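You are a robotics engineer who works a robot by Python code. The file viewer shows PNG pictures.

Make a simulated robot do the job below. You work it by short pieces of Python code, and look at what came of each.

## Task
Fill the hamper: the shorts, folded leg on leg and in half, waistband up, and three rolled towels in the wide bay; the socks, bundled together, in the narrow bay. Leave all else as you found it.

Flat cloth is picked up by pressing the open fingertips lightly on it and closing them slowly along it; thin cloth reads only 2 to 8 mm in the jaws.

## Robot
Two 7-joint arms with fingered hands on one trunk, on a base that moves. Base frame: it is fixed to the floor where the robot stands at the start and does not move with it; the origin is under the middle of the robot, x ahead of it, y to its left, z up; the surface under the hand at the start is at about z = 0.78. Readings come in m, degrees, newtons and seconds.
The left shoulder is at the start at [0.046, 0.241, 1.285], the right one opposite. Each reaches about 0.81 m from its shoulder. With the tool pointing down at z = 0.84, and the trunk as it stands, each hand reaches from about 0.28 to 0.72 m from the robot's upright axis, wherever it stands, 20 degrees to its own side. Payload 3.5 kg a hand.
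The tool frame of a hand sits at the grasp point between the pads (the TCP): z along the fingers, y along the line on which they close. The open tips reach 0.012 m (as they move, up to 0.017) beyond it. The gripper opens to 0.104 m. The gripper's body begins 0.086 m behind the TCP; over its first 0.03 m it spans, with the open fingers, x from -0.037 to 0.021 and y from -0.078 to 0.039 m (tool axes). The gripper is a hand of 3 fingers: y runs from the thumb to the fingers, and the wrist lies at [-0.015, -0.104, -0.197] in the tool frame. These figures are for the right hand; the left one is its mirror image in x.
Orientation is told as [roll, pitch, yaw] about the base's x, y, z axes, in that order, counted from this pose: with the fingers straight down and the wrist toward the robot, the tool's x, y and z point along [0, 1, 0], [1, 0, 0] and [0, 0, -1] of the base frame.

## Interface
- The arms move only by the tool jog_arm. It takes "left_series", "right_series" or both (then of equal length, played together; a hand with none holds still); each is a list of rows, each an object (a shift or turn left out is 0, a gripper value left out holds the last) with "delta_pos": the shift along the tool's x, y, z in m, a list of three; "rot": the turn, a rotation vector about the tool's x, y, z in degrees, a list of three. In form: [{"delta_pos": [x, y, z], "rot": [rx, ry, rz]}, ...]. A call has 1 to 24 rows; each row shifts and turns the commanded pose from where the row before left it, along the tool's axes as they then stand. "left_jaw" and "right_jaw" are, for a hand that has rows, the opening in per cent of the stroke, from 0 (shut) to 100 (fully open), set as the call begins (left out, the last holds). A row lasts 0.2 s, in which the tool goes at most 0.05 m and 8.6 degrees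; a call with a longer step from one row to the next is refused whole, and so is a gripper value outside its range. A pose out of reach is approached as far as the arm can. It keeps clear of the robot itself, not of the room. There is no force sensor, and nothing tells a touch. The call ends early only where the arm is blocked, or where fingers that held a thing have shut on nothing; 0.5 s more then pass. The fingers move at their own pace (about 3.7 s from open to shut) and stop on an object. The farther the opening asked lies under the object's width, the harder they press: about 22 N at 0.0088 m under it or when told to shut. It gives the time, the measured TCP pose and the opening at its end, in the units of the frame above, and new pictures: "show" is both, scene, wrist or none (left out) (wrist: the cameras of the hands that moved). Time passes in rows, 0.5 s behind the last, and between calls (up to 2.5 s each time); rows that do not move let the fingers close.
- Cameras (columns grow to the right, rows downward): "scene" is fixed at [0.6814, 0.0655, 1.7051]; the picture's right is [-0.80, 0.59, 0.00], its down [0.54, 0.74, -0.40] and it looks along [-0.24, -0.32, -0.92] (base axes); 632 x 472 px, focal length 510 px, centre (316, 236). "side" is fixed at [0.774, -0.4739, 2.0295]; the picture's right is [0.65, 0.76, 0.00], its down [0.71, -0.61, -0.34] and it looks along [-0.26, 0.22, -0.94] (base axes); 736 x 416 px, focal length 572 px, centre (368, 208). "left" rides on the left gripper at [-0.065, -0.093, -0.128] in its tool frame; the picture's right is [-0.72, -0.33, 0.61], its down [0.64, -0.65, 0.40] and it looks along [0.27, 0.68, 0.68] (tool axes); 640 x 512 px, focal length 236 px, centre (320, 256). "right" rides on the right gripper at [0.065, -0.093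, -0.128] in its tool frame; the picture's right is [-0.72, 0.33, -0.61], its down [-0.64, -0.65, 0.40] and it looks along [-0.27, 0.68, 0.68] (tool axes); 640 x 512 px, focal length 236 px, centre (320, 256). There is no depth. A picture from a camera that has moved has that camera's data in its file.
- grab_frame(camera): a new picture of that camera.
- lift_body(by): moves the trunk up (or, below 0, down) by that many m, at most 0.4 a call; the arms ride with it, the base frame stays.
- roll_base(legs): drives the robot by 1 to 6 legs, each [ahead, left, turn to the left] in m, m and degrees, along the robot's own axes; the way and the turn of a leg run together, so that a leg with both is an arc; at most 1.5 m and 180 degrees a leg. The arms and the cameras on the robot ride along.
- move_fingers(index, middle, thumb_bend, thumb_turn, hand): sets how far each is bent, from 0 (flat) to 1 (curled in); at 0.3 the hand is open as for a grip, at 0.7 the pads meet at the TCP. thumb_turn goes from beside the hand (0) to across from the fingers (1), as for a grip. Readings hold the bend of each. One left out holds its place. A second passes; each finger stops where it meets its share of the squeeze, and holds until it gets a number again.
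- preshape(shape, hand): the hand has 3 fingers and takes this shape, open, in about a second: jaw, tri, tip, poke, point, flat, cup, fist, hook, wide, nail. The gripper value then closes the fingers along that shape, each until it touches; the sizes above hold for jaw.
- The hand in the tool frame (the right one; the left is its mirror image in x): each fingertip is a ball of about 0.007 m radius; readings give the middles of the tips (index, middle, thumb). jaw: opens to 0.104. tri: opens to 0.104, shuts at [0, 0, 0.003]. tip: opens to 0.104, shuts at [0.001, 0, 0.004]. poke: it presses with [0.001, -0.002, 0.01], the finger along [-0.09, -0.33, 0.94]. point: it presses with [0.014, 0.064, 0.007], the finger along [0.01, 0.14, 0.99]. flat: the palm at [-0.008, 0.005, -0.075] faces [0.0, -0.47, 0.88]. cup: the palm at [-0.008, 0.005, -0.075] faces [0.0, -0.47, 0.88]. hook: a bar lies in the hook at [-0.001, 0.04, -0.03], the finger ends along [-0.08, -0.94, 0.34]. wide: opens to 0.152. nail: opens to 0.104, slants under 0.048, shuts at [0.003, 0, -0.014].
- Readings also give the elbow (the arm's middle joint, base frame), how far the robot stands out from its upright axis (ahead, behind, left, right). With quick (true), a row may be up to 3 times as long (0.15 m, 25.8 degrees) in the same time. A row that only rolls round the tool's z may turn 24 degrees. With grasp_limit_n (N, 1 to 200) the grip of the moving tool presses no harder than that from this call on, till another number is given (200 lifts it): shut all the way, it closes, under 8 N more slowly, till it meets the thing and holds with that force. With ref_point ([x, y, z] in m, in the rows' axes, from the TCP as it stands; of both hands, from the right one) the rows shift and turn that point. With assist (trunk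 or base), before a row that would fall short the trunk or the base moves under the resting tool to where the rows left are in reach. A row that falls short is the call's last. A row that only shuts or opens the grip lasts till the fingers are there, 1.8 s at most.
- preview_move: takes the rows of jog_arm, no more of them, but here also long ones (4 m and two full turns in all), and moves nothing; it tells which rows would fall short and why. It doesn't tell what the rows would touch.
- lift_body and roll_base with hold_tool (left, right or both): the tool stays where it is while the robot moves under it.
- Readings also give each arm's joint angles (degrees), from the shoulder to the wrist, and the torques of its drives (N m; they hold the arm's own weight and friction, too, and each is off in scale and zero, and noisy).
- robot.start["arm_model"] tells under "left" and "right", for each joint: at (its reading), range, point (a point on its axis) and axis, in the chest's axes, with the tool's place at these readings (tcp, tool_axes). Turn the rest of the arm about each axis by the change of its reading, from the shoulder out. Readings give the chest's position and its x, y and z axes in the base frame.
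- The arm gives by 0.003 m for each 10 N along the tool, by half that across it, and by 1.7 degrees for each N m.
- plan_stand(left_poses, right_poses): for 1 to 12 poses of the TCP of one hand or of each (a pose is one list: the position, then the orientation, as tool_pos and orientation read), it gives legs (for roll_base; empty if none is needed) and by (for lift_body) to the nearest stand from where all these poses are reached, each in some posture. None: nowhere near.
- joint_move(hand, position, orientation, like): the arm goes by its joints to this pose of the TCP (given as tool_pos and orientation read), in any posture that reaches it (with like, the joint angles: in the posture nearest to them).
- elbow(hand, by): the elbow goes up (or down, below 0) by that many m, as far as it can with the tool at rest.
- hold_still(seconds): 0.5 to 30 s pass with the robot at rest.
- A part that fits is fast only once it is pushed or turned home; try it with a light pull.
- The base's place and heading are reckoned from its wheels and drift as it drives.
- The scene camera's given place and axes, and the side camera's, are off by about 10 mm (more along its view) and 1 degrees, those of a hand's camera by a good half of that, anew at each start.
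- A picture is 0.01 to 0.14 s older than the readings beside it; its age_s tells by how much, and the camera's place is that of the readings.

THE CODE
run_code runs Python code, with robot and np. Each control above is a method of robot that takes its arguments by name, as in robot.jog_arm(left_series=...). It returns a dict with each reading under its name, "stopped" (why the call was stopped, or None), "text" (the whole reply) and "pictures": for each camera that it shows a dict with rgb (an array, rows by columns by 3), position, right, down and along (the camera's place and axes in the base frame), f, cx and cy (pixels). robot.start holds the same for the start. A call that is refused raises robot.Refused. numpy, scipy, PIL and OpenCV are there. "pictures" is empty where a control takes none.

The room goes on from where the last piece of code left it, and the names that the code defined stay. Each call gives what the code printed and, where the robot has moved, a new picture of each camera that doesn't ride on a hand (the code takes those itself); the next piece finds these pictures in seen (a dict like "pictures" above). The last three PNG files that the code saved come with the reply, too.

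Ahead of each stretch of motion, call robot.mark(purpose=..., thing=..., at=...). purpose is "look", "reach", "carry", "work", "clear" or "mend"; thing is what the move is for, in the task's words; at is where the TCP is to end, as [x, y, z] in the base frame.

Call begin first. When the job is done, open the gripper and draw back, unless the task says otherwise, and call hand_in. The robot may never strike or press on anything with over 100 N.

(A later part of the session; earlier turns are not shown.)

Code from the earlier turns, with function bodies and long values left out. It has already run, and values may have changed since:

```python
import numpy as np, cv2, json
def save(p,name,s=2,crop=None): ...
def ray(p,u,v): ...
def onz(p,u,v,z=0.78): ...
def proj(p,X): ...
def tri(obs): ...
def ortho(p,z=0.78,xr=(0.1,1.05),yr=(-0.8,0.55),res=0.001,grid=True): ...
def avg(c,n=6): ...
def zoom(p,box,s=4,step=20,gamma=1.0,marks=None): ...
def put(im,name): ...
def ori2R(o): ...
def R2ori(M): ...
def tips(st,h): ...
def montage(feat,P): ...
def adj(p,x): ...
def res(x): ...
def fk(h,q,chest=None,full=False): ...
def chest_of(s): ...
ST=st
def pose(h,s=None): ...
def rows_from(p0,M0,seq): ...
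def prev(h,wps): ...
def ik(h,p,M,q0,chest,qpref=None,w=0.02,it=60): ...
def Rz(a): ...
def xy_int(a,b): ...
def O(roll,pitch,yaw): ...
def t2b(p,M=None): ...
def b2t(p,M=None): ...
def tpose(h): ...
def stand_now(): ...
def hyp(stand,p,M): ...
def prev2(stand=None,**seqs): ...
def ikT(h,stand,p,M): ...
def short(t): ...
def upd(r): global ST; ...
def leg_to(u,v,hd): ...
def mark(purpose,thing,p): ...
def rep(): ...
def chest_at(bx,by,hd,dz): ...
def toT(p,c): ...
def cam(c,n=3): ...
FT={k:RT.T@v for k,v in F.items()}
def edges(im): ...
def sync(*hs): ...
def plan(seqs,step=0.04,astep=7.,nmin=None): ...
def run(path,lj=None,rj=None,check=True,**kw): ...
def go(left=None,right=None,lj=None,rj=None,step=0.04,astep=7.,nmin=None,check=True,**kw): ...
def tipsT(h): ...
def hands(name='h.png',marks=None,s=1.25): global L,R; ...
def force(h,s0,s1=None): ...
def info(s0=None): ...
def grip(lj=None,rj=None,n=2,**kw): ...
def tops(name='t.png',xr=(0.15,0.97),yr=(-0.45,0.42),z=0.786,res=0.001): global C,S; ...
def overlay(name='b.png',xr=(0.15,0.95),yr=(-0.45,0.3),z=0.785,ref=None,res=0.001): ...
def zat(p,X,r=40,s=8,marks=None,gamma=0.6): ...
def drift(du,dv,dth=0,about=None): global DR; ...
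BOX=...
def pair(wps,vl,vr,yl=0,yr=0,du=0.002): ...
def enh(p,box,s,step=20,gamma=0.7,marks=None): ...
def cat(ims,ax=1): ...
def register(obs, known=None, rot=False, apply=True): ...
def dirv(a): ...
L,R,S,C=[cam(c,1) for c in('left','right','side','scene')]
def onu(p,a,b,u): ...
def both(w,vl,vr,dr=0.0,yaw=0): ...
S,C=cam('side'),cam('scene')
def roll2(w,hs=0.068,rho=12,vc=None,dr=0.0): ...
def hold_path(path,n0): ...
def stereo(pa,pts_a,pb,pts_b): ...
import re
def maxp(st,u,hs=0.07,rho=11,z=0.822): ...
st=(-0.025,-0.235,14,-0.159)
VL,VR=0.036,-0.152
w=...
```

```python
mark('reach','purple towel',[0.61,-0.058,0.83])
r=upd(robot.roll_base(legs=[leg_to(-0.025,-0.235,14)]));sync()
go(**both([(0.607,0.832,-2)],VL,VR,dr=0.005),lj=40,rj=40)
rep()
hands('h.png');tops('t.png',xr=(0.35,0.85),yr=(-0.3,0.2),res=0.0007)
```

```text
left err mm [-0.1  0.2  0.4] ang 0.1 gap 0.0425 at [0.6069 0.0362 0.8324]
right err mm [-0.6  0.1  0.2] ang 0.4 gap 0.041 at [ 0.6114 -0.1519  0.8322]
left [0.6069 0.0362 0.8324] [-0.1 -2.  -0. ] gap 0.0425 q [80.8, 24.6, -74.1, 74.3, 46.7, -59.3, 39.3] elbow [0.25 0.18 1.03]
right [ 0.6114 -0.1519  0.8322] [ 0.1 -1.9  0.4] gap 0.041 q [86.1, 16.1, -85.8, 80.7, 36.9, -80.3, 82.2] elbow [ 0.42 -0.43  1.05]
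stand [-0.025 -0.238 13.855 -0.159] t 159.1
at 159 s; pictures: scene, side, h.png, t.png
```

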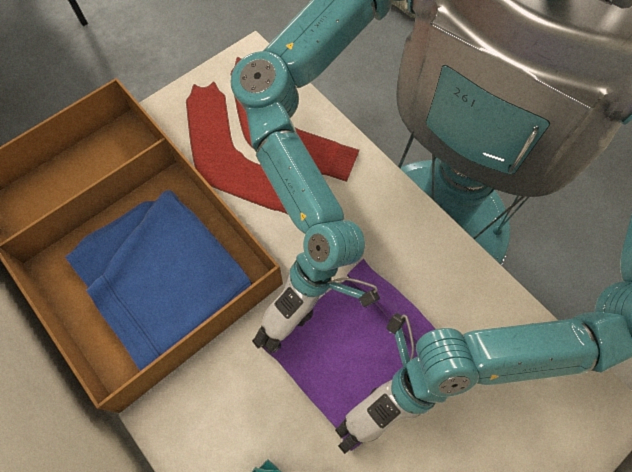

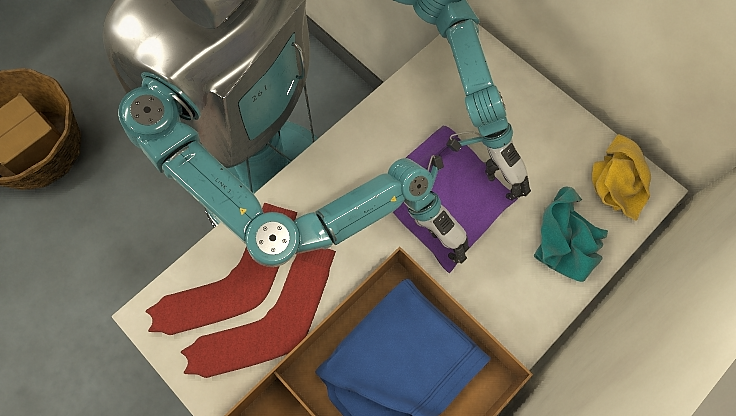

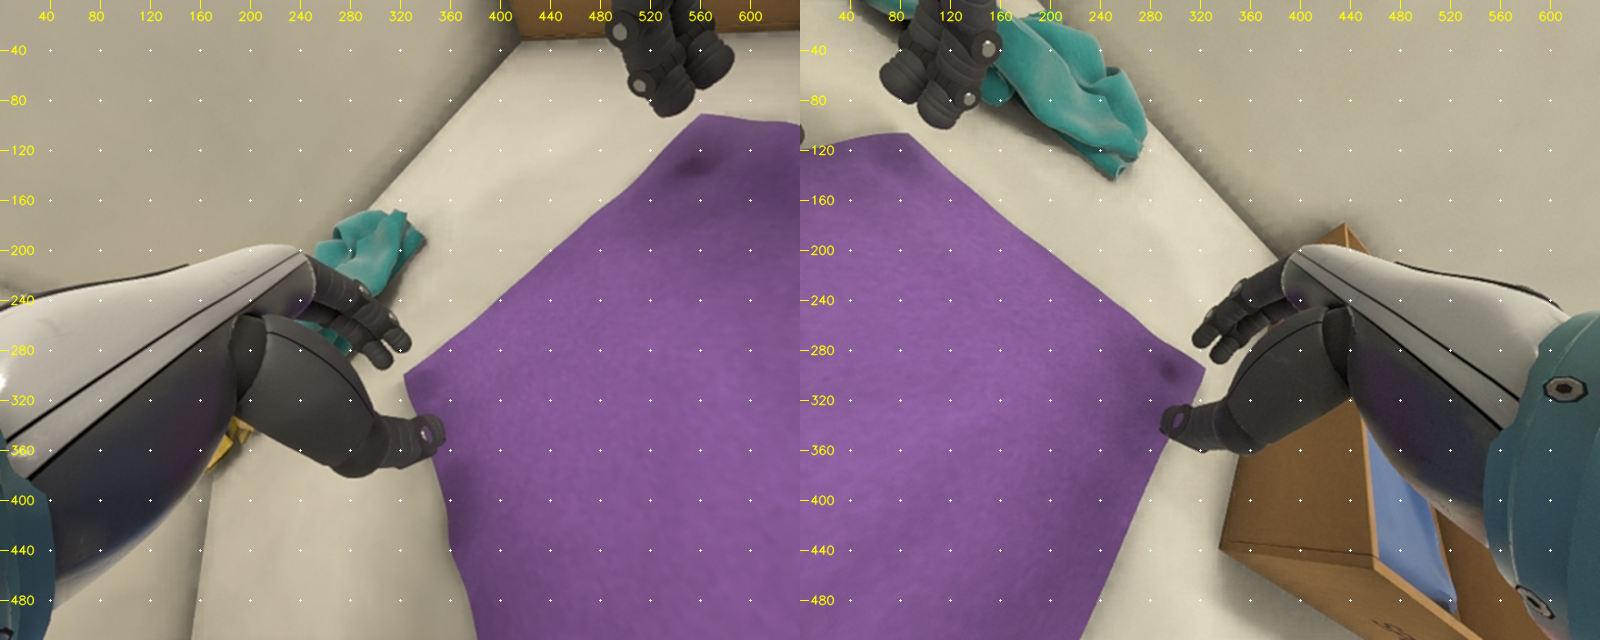

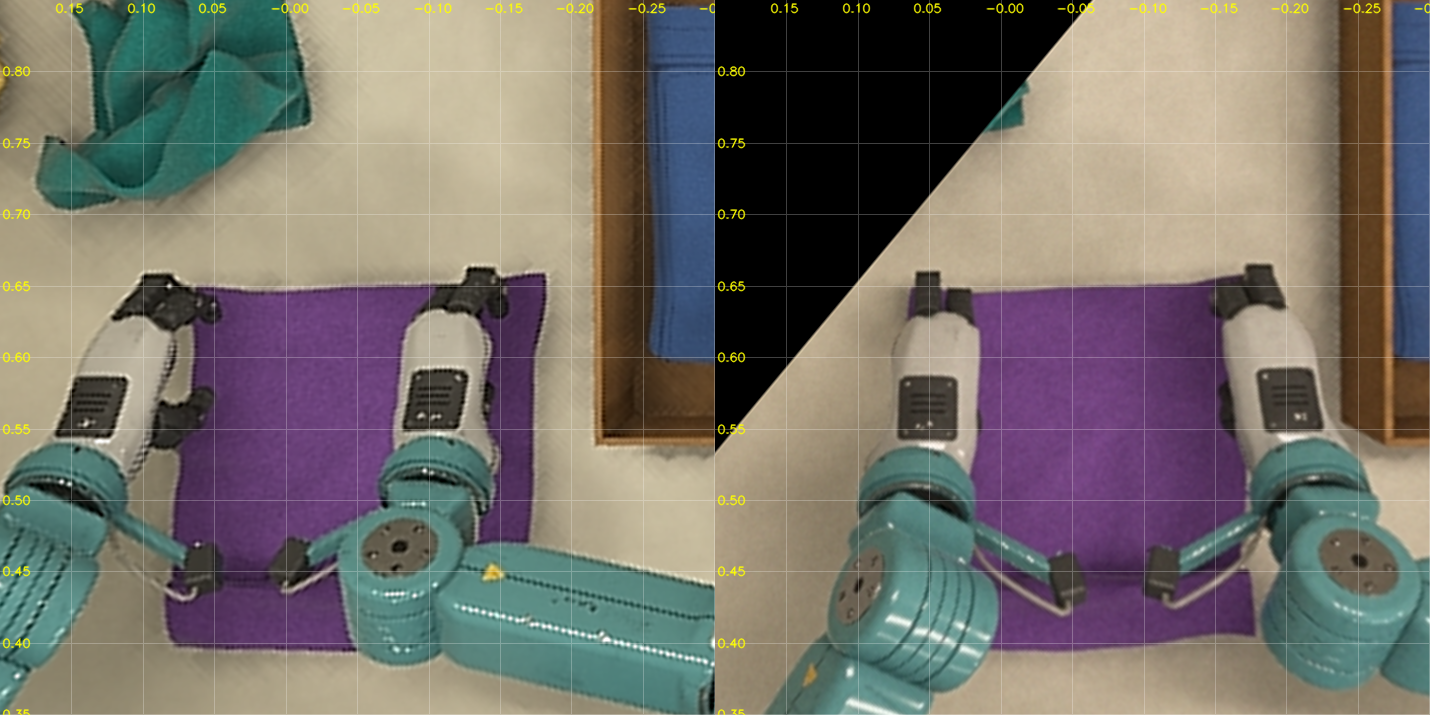

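```python
print(tri([(L,323,300),(R,86,106.5)]),tri([(L,561,91),(R,324,295.5)]),onz(R,335,438.5,0.783))
print(register({'a':[(L,323,300),(R,86,106.5)],'b':[(L,561,91),(R,324,295.5)],'bNLb':[(R,335,438.5)]},known={'a':np.array([0.6485,0.063,0.785]),'b':np.array([0.658,-0.1805,0.785]),'bNLb':FT['bNLb']},rot=True,apply=False))
print(tipsT('left').round(4),tipsT('right').round(4))
```

```text
(array([0.64672371, 0.06002013, 0.78836668]), [0.0004, 0.0004]) (array([ 0.65849111, -0.18023429,  0.78581636]), [0.0001, 0.0001]) [ 0.55486924 -0.23886065  0.783     ]
drift [-1.000e-04 -1.700e-03  1.595e-01] rms 0.32
{'a': array([0.6485, 0.0628, 0.7851]), 'b': array([ 0.6584, -0.1804,  0.7853]), 'bNLb': array([ 0.5549, -0.239 ,  0.7832])}
[[0.635  0.03   0.8294]
 [0.6344 0.047  0.8294]
 [0.5795 0.0364 0.8292]] [[ 0.6392 -0.1453  0.829 ]
 [ 0.6397 -0.1633  0.8287]
 [ 0.5827 -0.1528  0.8291]]
at 159 s; pictures: none, as the robot has not moved
```

```python
mark('reach','purple towel',[0.611,-0.058,0.792])
sF=ST
go(**both([(0.609,0.80,-2),(0.609,0.7918,-2)],VL,VR,dr=0.0065),step=[0.02,0.006])
info(sF)
grip(0,0)
info(sF)
hands('h.png')
```

```text
left err mm [-0.2 -0.   2.7] ang 0.1 gap 0.0426 at [0.6088 0.036  0.7945]
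right err mm [-0.3  0.6  3.1] ang 0.5 gap 0.0414 at [ 0.6152 -0.1514  0.7949]
left tips [[-0.0062, 0.028, 0.004], [0.0108, 0.0274, 0.0039], [0.0002, -0.0274, 0.0022]] bend [0.54, 0.55, 0.53, 1.0] tipz [0.7845 0.7846 0.7843] F [1.  0.7 3.2]
right tips [[0.0065, 0.0277, 0.0041], [-0.0116, 0.0281, 0.0044], [-0.0007, -0.0288, 0.0021]] bend [0.54, 0.54, 0.55, 1.0] tipz [0.7848 0.7844 0.7848] F [-1.3 -0.5  5.6]
gaps 0.0 0.0 dt 2.8 z 0.7954 0.7956
left tips [[-0.0045, 0.0056, 0.0054], [0.0102, 0.0051, 0.0045], [0.0015, -0.0111, 0.004]] bend [0.69, 0.71, 0.7, 1.0] tipz [0.7832 0.7841 0.784 ] F [-0.   0.1  4.4]
right tips [[0.0051, 0.0045, 0.0041], [-0.0107, 0.0051, 0.0052], [-0.0016, -0.0103, 0.0045]] bend [0.7, 0.7, 0.7, 1.0] tipz [0.7847 0.7836 0.7837] F [-2.5 -0.1  7.1]
at 163 s; pictures: scene, side, h.png
```

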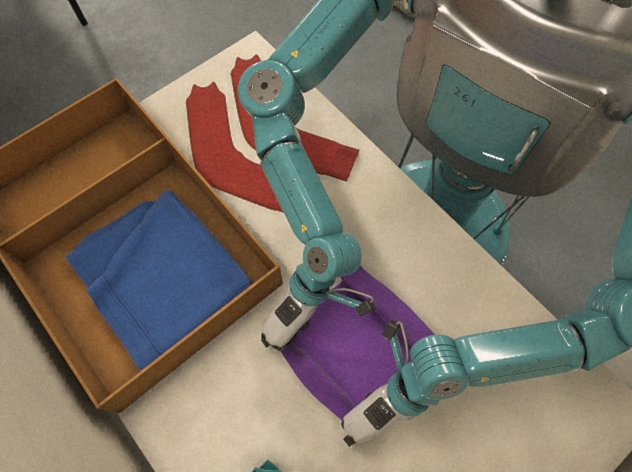

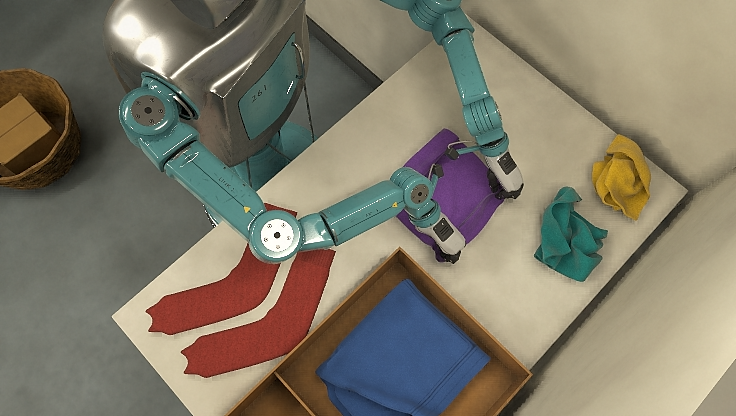

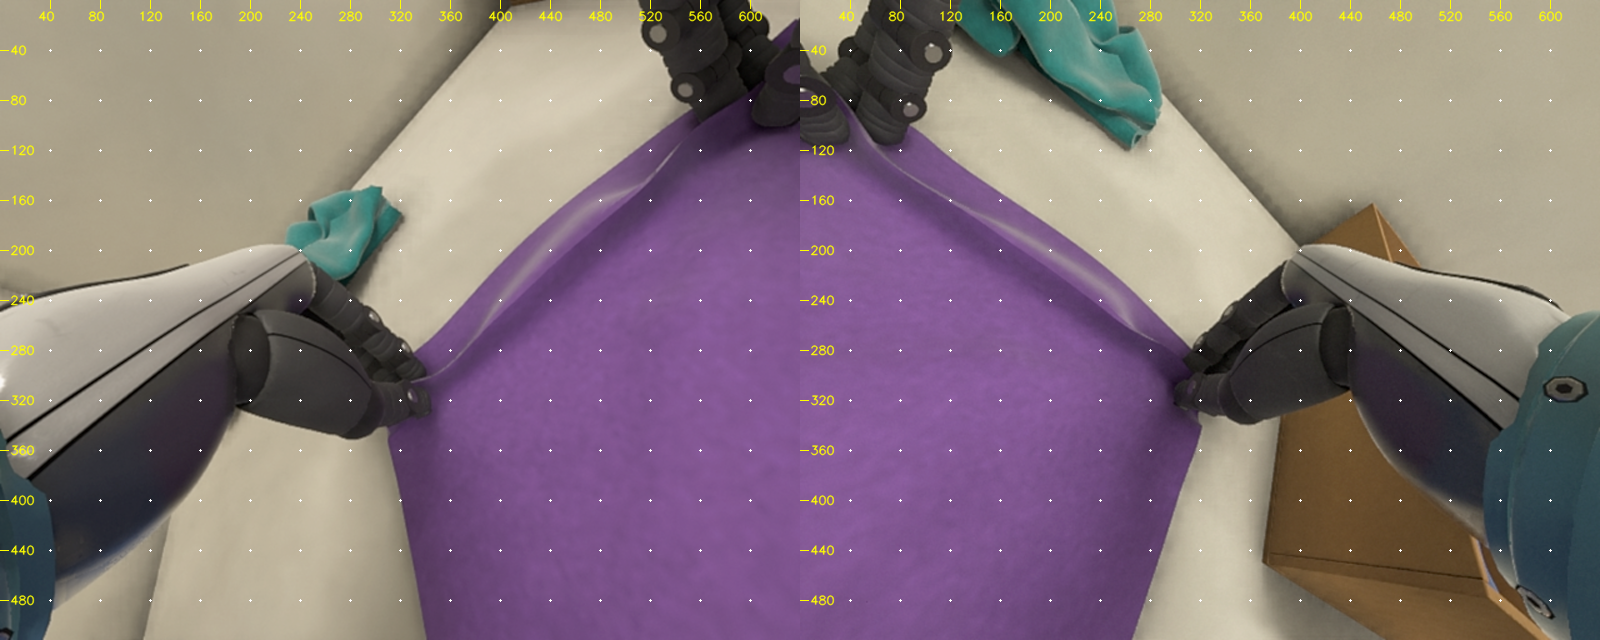

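```python
mark('work','purple towel',[0.665,-0.058,1.115])
VL,VR=0.0385,-0.1545
go(**both([(0.607,0.83,-4),(0.605,0.95,-15),(0.625,1.06,-28),(0.665,1.115,-32)],VL,VR,dr=0.002),step=[0.025,0.04,0.04,0.03])
rep();info()
hands('h.png');S,C=cam('side'),cam('scene')
put(cat([enh(S,(330,80,630,330),2.6),enh(C,(200,222,500,472),2.6)]),'a.png')
```

```text
left err mm [-0.3  0.4  0.2] ang 0.2 gap 0.0 at [0.6647 0.0389 1.1152]
right err mm [-0.3  0.7  0.9] ang 0.4 gap 0.0 at [ 0.6667 -0.1538  1.1159]
left [0.6647 0.0389 1.1152] [  0.1 -31.8  -0. ] gap 0.0 q [98.4, 26.7, -64.5, 81.9, 39.6, -58.9, 42.8] elbow [0.26 0.19 1.12]
right [ 0.6667 -0.1538  1.1159] [ -0.1 -31.7  -0.1] gap 0.0 q [109.6, 16.8, -81.0, 86.9, 29.0, -90.0, 77.5] elbow [ 0.42 -0.44  1.17]
stand [-0.025 -0.238 13.855 -0.159] t 165.4
left tips [[-0.0054, 0.0064, 0.0045], [0.0117, 0.0044, 0.0043], [0.0005, -0.0099, 0.0045]] bend [0.69, 0.7, 0.7, 1.0] tipz [1.1077 1.1069 1.0992] F 
right tips [[0.0051, 0.0045, 0.0041], [-0.0108, 0.0064, 0.0061], [-0.0016, -0.0103, 0.0045]] bend [0.7, 0.69, 0.7, 1.0] tipz [1.1078 1.1071 1.0997] F
at 168 s; pictures: scene, side, h.png, a.png
```

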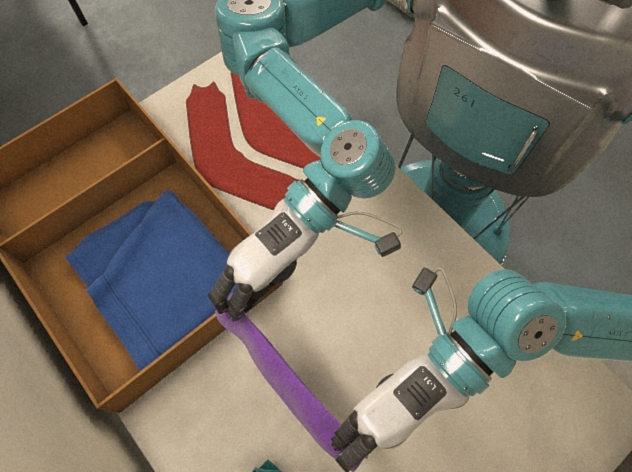

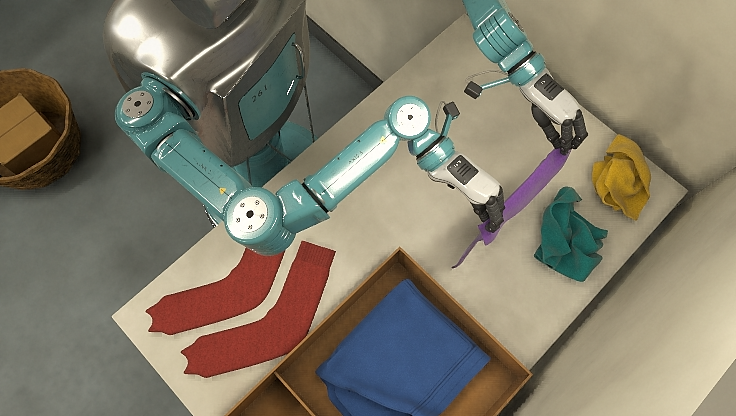

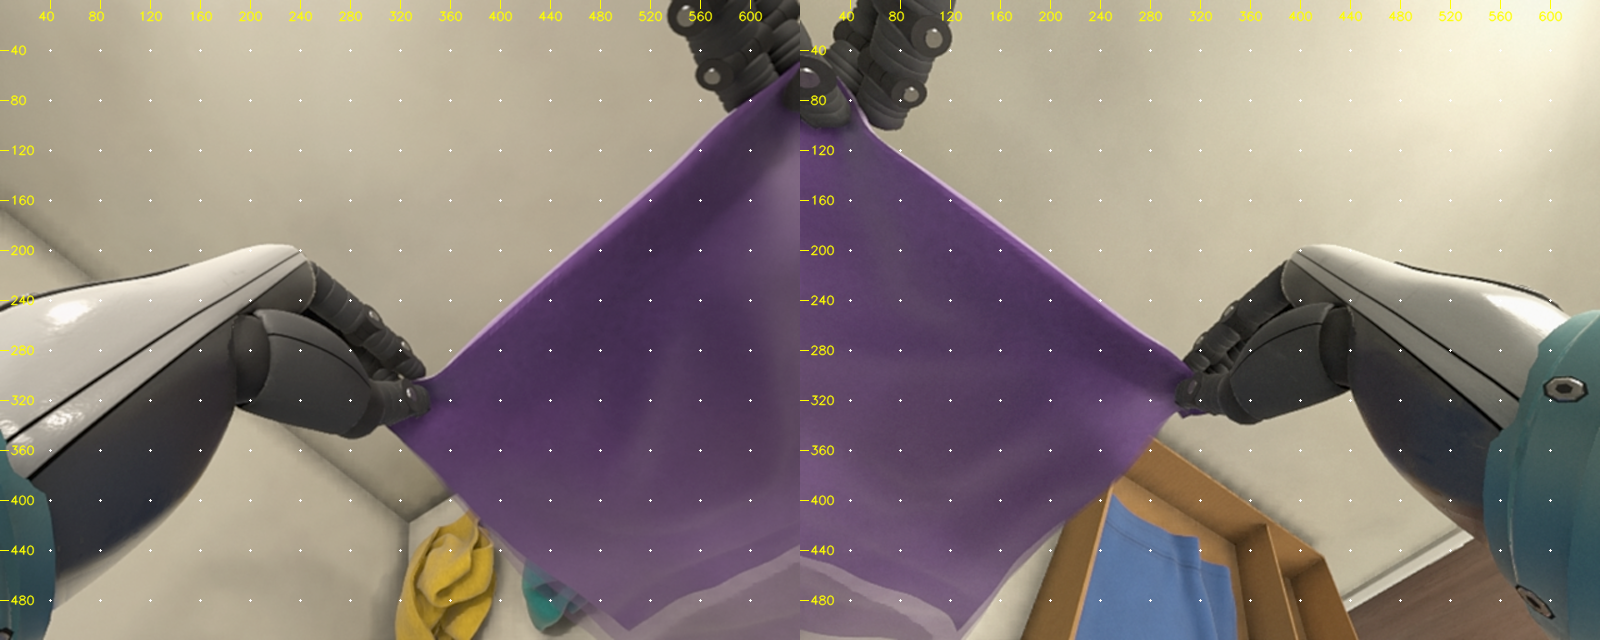

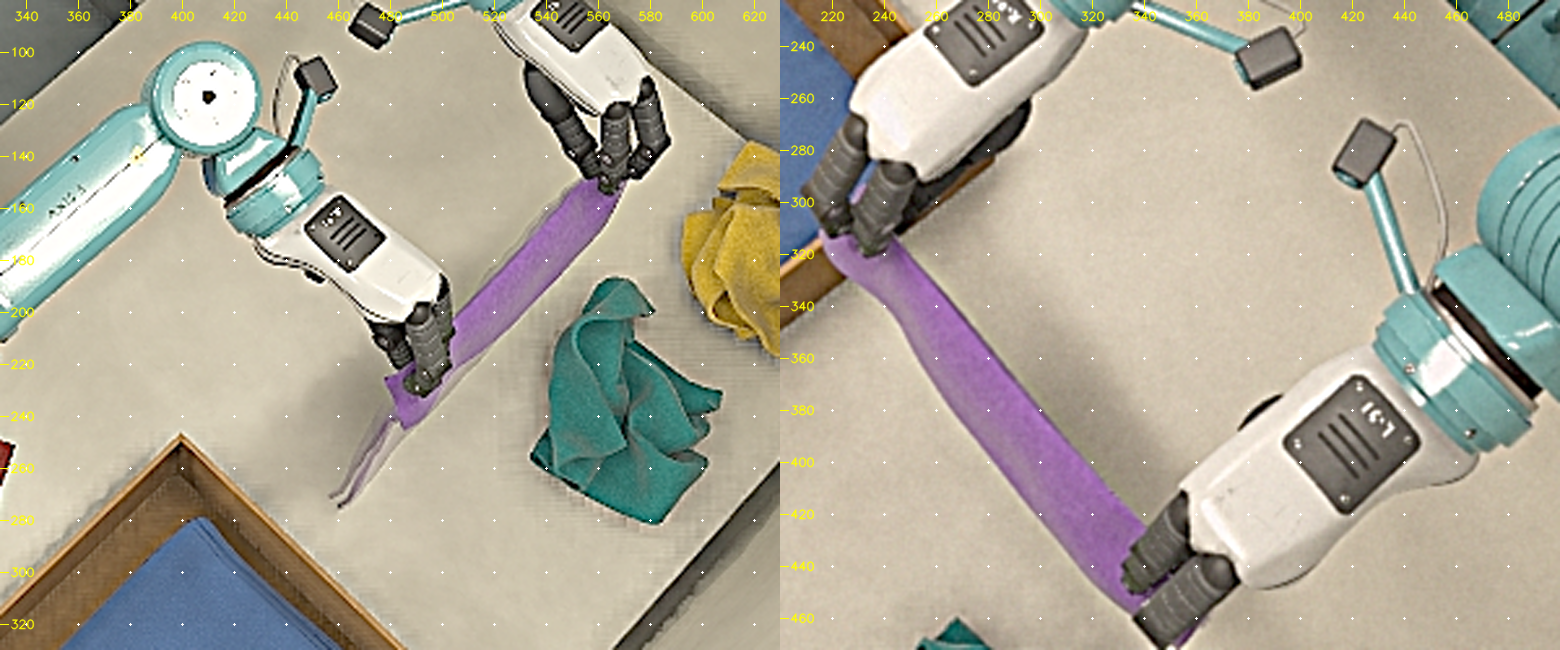

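```python
mark('work','purple towel',[0.40,-0.058,0.842])
go(**both([(0.655,1.095,-31),(0.62,1.06,-28),(0.53,0.975,-20),(0.44,0.885,-9),(0.398,0.842,0)],VL,VR,dr=0.002),step=[0.02,0.03,0.035,0.035,0.025])
rep();info()
hands('h.png');tops('t.png',xr=(0.25,0.75),yr=(-0.3,0.2),res=0.0007)
```

```text
left err mm [0.2 0.1 0.2] ang 0.3 gap 0.0 at [0.3982 0.0386 0.8422]
right err mm [-0.4 -0.1  0.6] ang 0.2 gap 0.0 at [ 0.3996 -0.1546  0.8426]
left [0.3982 0.0386 0.8422] [-0.1 -0.2  0.2] gap 0.0 q [72.2, 53.5, -75.1, 130.1, 38.4, -75.6, 63.2] elbow [0.13 0.28 1.03]
right [ 0.3996 -0.1546  0.8426] [-0.1  0.1  0.1] gap 0.0 q [96.6, 12.4, -102.5, 120.6, 48.1, -101.7, 122.7] elbow [ 0.42 -0.41  1.09]
stand [-0.025 -0.238 13.855 -0.16 ] t 170.9
left tips [[-0.0043, 0.0053, 0.0047], [0.0117, 0.0044, 0.0043], [0.0005, -0.0099, 0.0045]] bend [0.7, 0.7, 0.7, 1.0] tipz [0.8305 0.8309 0.8307] F 
right tips [[0.0045, 0.0036, 0.0042], [-0.011, 0.0048, 0.0051], [-0.0016, -0.0103, 0.0045]] bend [0.71, 0.7, 0.7, 1.0] tipz [0.8314 0.8305 0.8311] F
at 171 s; pictures: scene, side, h.png, t.png
```

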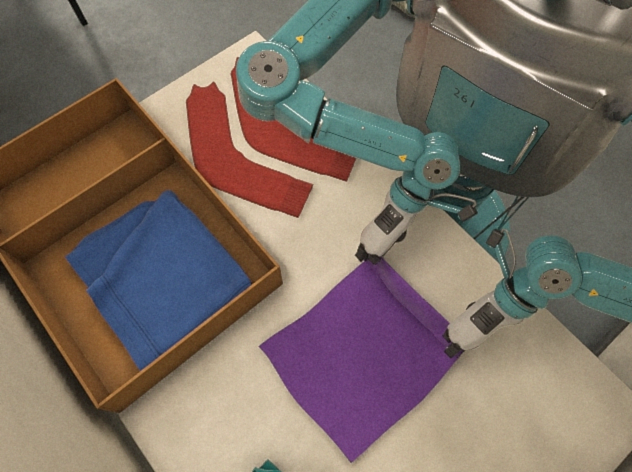

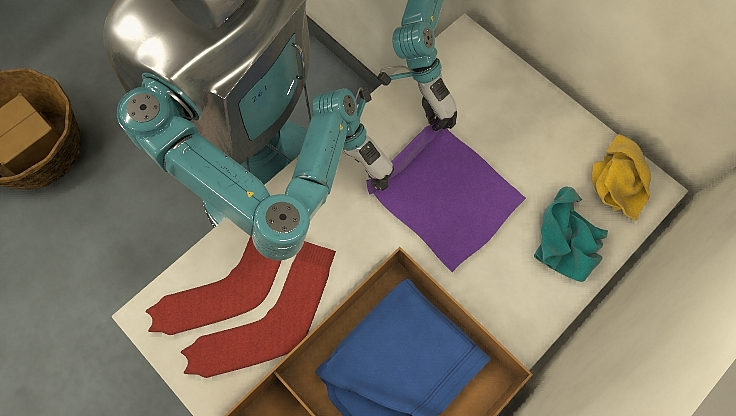

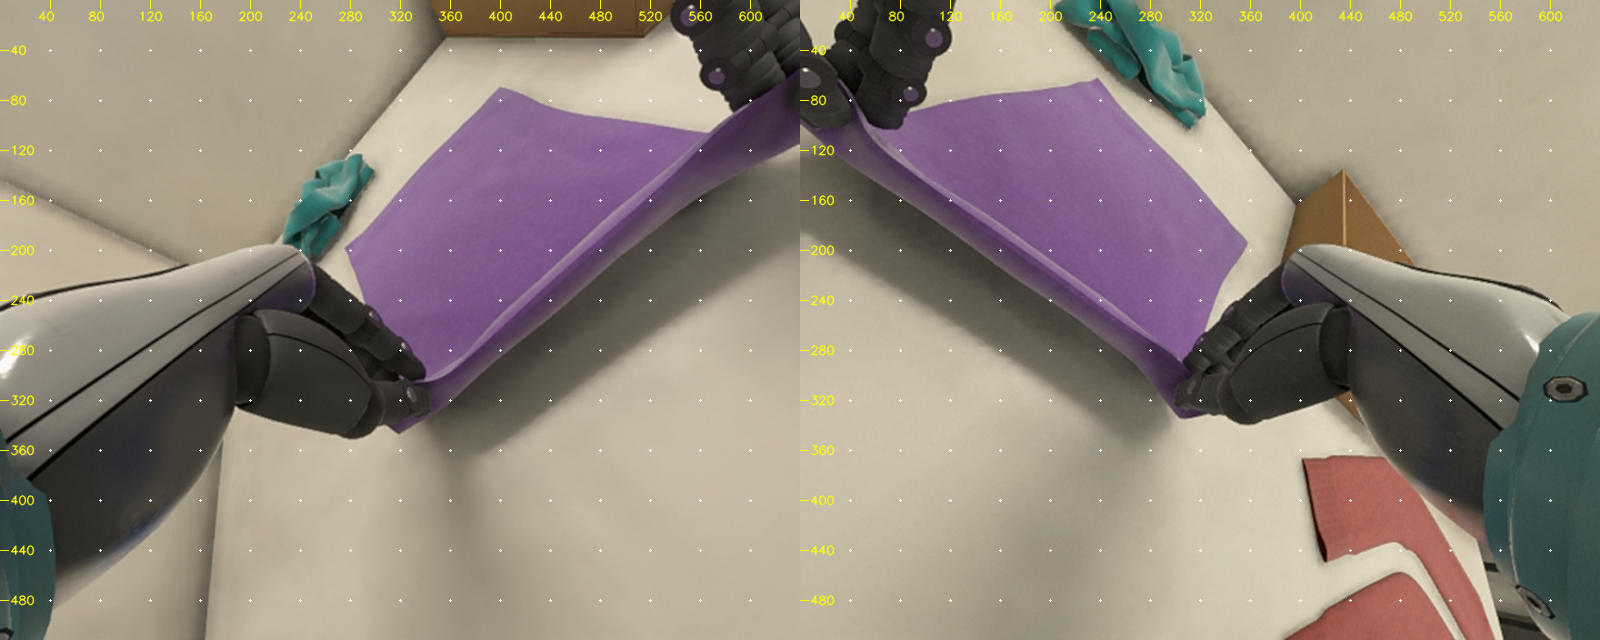

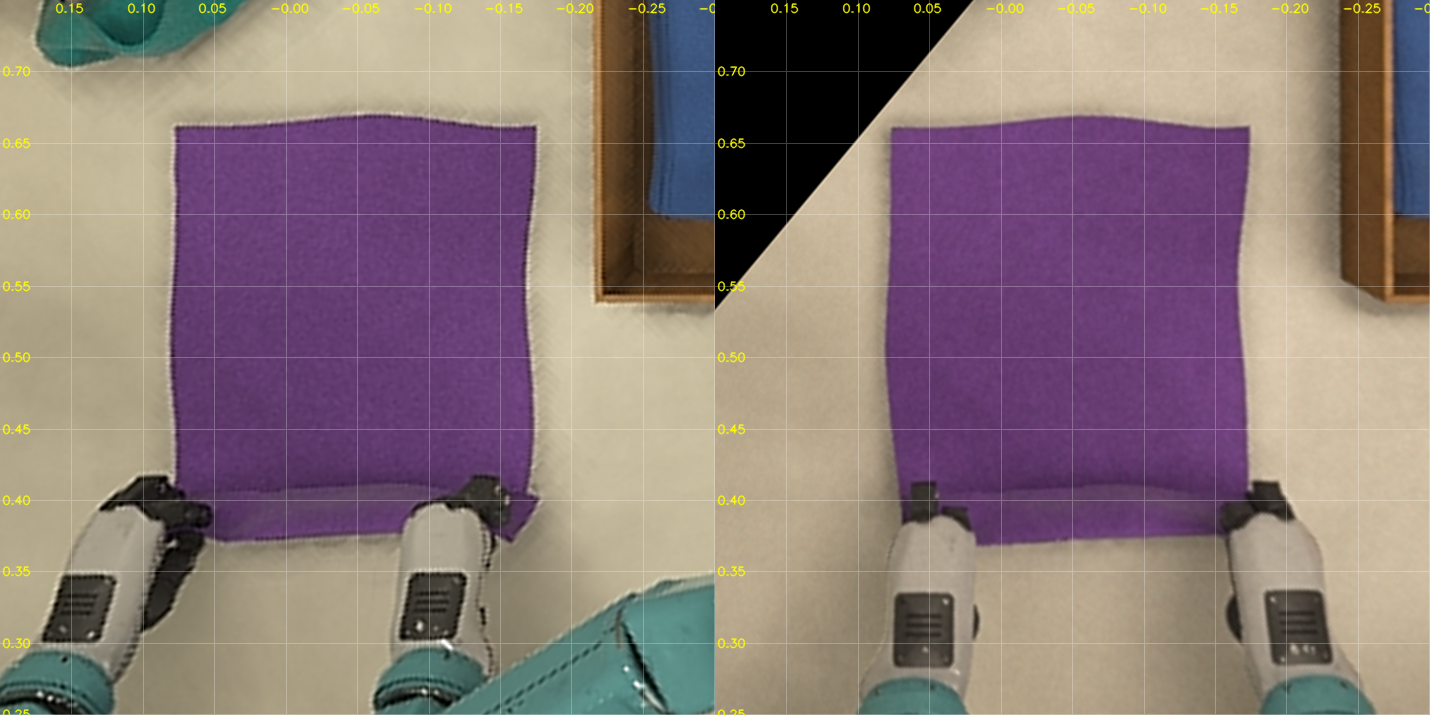

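```python
mark('work','purple towel',[0.412,-0.058,0.826])
VL,VR=0.0405,-0.1545
go(**both([(0.402,0.838,30),(0.412,0.826,68)],VL,VR,dr=0.002),astep=8)
rep();info()
hands('h.png');S,C=cam('side'),cam('scene')
put(cat([enh(S,(340,90,520,250),4),enh(C,(310,230,490,390),4)]),'a.png')
```

```text
left err mm [-0.3  0.3  0.4] ang 0.4 gap 0.0 at [0.4117 0.0408 0.8264]
right err mm [ 0.2  0.5 -0.1] ang 0.1 gap 0.0 at [ 0.4142 -0.154   0.8259]
left [0.4117 0.0408 0.8264] [-0.  67.7 -0.2] gap 0.0 q [84.8, 10.5, -79.8, 42.7, 83.4, -111.9, 19.1] elbow [0.28 0.11 1.04]
right [ 0.4142 -0.154   0.8259] [ 0.  67.9  0.1] gap 0.0 q [83.7, 10.1, -83.5, 59.8, 100.9, -98.0, 63.9] elbow [ 0.41 -0.4   1.03]
stand [-0.025 -0.238 13.855 -0.159] t 173.5
left tips [[-0.0043, 0.0053, 0.0047], [0.0111, 0.0045, 0.0038], [0.0008, -0.0108, 0.0037]] bend [0.7, 0.71, 0.7, 1.0] tipz [0.8127 0.8138 0.828 ] F 
right tips [[0.0041, 0.0029, 0.0034], [-0.0112, 0.0027, 0.0046], [-0.0017, -0.0122, 0.004]] bend [0.71, 0.71, 0.7, 1.0] tipz [0.8149 0.8147 0.8287] F
at 173 s; pictures: scene, side, h.png, a.png
```

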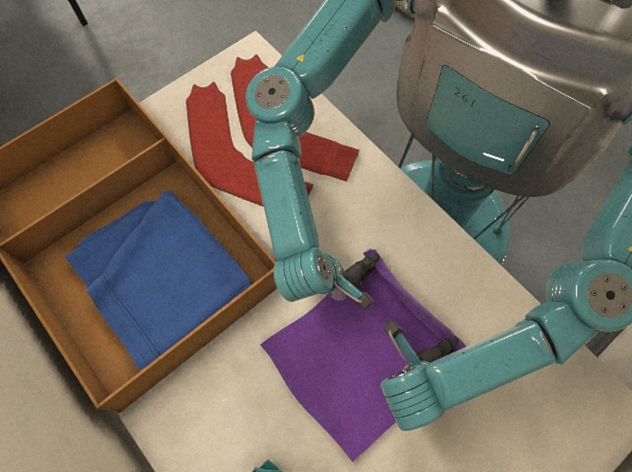

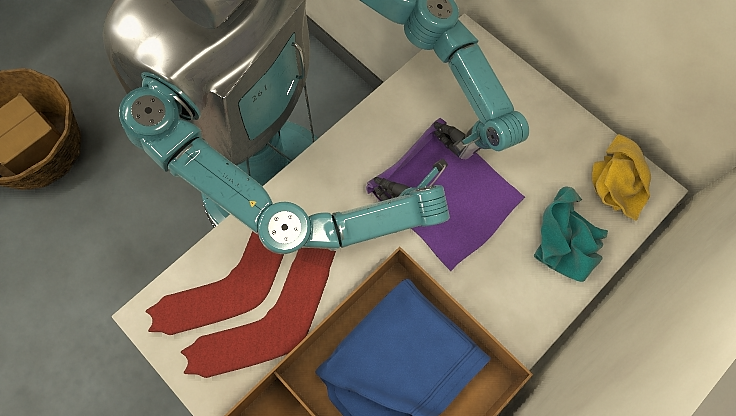

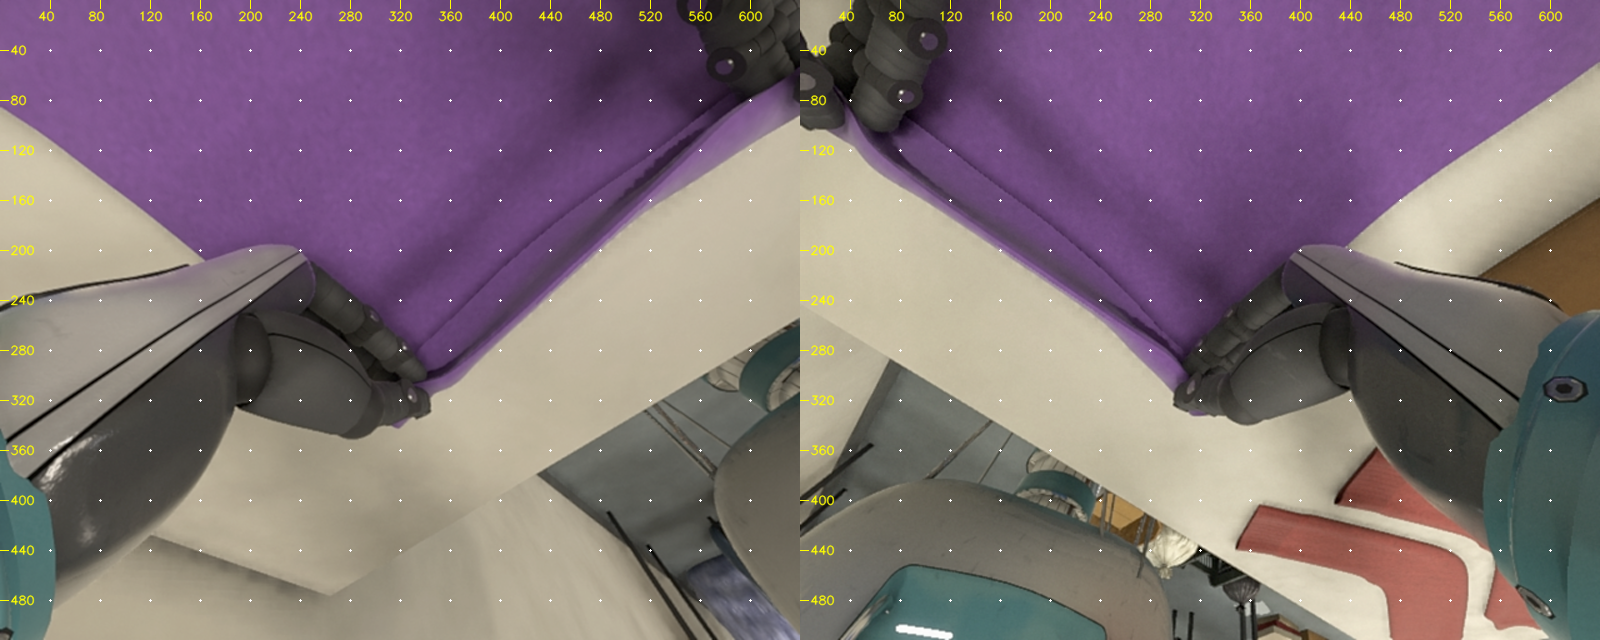

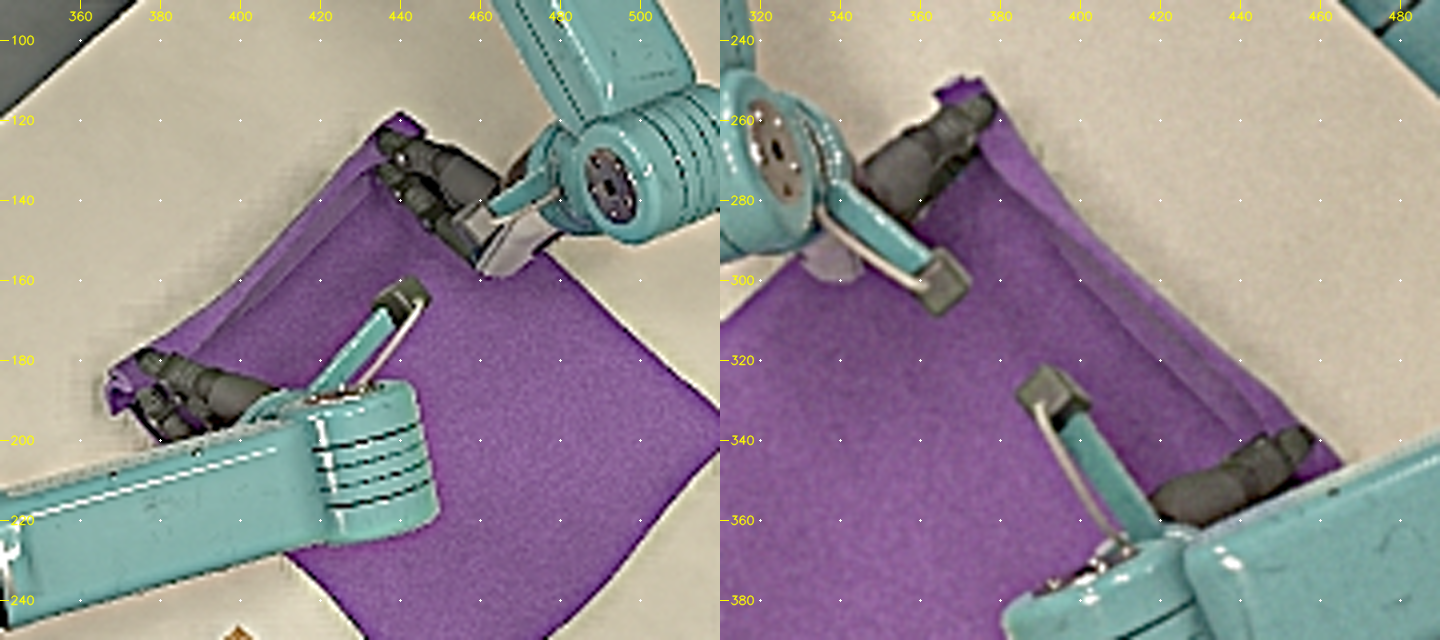

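```python
put(cat([enh(L,(320,60,640,330),2.8,gamma=0.55),enh(R,(0,60,320,330),2.8,gamma=0.55)]),'a.png')
eL=[(340,272),(380,226),(420,190),(460,160),(500,135),(540,108)]
eR=[(100,107),(140,138),(180,168),(220,201),(260,240),(290,273)]
stereo(L,eL,R,eR)
eC=[(383,276),(392,289),(402,302),(415,318),(428,333),(438,345)]
print();stereo(L,eL,C,eC)
```

```text
[0.2099 0.1354 0.4364] [0.0, 0.0]
[ 0.4518 -0.0221  0.8746] [0.0022, 0.0022]
[ 0.4623 -0.0361  0.894 ] [0.0017, 0.0017]
[ 0.455  -0.053   0.8796] [0.0008, 0.0008]
[ 0.4654 -0.0529  0.9015] [0.0, 0.0]
[ 0.4341 -0.099   0.8483] [0.0, 0.0]

[0.4245 0.0158 0.8275] [0.0001, 0.0001]
[ 0.4111 -0.0205  0.7885] [0.0, 0.0]
[ 0.4037 -0.0611  0.7718] [0.0, 0.0]
[ 0.3998 -0.096   0.7698] [0.0001, 0.0001]
[ 0.3992 -0.1207  0.7795] [0.0, 0.0]
[ 0.4102 -0.1249  0.8108] [0.0026, 0.0026]
at 173 s; pictures: a.png
```

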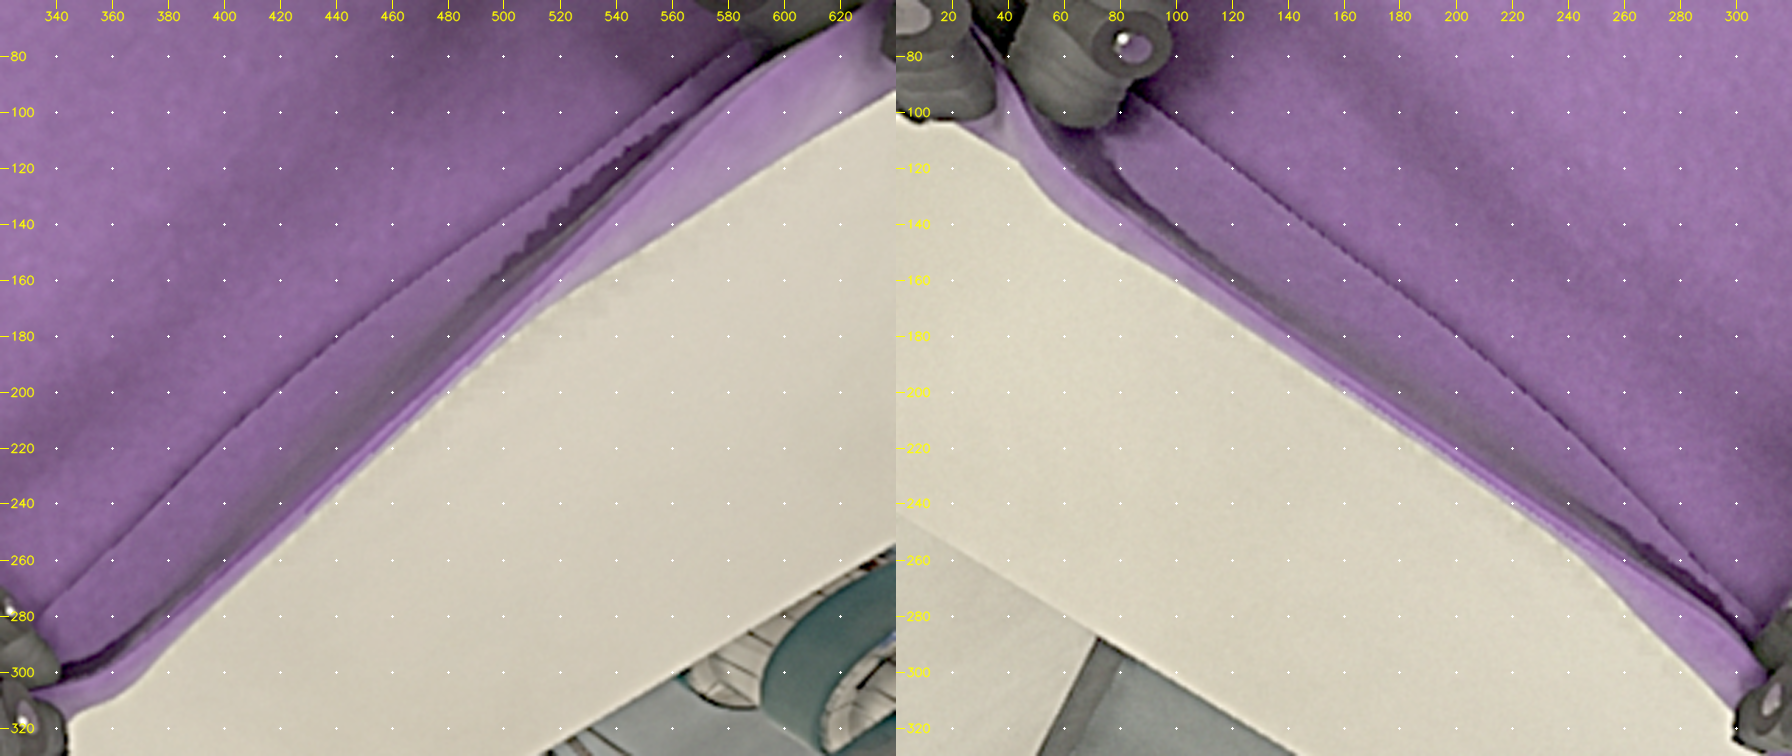

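```python
def uz(p,pts,v0,zs):
    o=[]
    for z in zs:
        P=np.array([onz(p,a,b,z) for a,b in pts]);i=np.argsort(P[:,1]);o.append(np.interp(v0,P[i,1],P[i,0]))
    return np.round(o,4)
zs=[0.79,0.80,0.81,0.82,0.83]
eL=[(340,274),(380,232),(420,196),(460,164),(500,134),(540,106)]
eR=[(100,100),(140,129),(180,160),(220,191),(260,232),(290,270)]
print(uz(L,eL,-0.055,zs),uz(R,eR,-0.055,zs))
put(cat([enh(S,(370,110,460,200),9,10,0.55),enh(C,(365,250,465,350),8,10,0.55)]),'a.png')
```

```text
[0.4091 0.4142 0.4193 0.4244 0.4295] [0.4117 0.417  0.4223 0.4273 0.4323]
at 173 s; pictures: a.png
```

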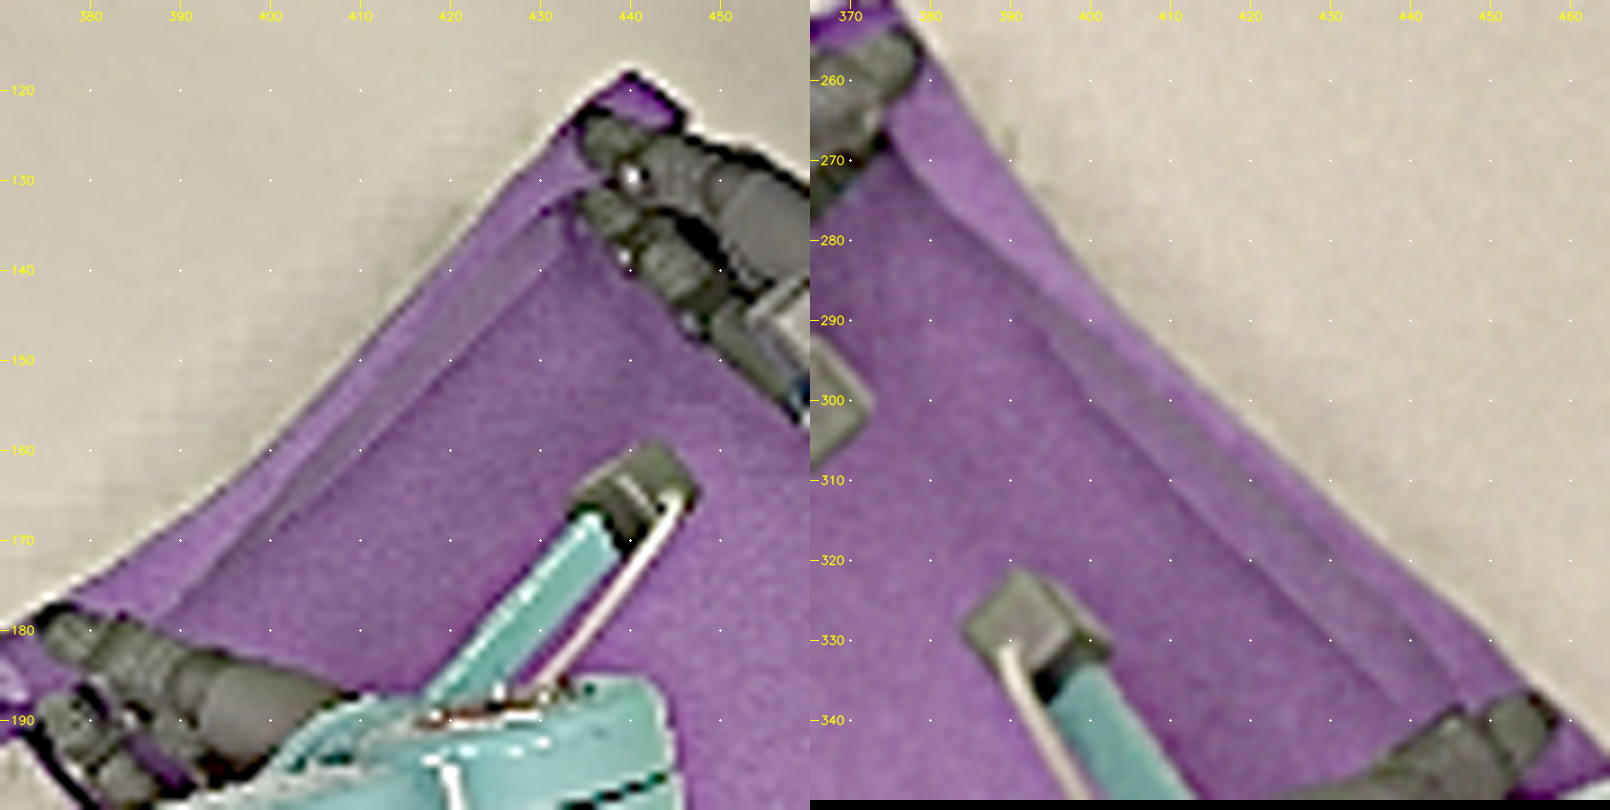

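```python
eS=[(389,179),(400,167.5),(410,157),(420,147.5),(432,137.5)]
eC=[(393,291),(400,301),(410,312),(420,322.5),(430,331.5),(439,340)]
print(uz(S,eS,-0.055,zs),uz(C,eC,-0.055,zs))
bS=[(380,175),(400,159),(410,148.5),(420,137.5),(430,127)];bC=[(385,266),(400,285),(420,304),(440,322),(455,336)]
print('back',uz(S,bS,-0.055,zs),uz(C,bC,-0.055,zs))
bL=[(380,292),(430,248),(480,197),(520,165),(560,139)];print(uz(L,bL,-0.055,zs+[0.84]))
```

```text
[0.4022 0.4047 0.4072 0.4096 0.4122] [0.4103 0.4134 0.4164 0.4194 0.4224]
back [0.3879 0.3904 0.393  0.3956 0.3981] [0.3865 0.3898 0.3932 0.3965 0.3999]
[0.3709 0.3788 0.3866 0.3944 0.4023 0.4101]
at 173 s; pictures: none, as the robot has not moved
```

```python
mark('work','purple towel',[0.441,-0.058,0.810])
sF=ST
go(**both([(0.415,0.816,68),(0.426,0.812,66),(0.441,0.810,60)],VL,VR,dr=0.002),step=0.008)
info(sF)
hands('h.png');S,C=cam('side'),cam('scene')
put(cat([enh(S,(340,90,520,250),4),enh(C,(310,230,490,390),4)]),'a.png')
```

```text
left err mm [ 0.4 -0.   0.2] ang 0.3 gap 0.0 at [0.4414 0.0405 0.8102]
right err mm [-0.   0.4  0.3] ang 0.2 gap 0.0 at [ 0.443  -0.1541  0.8103]
left tips [[-0.0043, 0.0053, 0.0047], [0.0111, 0.0045, 0.0038], [0.0008, -0.0108, 0.0037]] bend [0.7, 0.71, 0.7, 1.0] tipz [0.7963 0.7974 0.8107] F [-0.8  0.3 -1.1]
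right tips [[0.0046, 0.0035, 0.0039], [-0.0112, 0.0027, 0.0046], [-0.0017, -0.0122, 0.004]] bend [0.71, 0.71, 0.7, 1.0] tipz [0.7983 0.7987 0.8119] F [-0.8 -0.4  0.9]
at 175 s; pictures: scene, side, h.png, a.png
```

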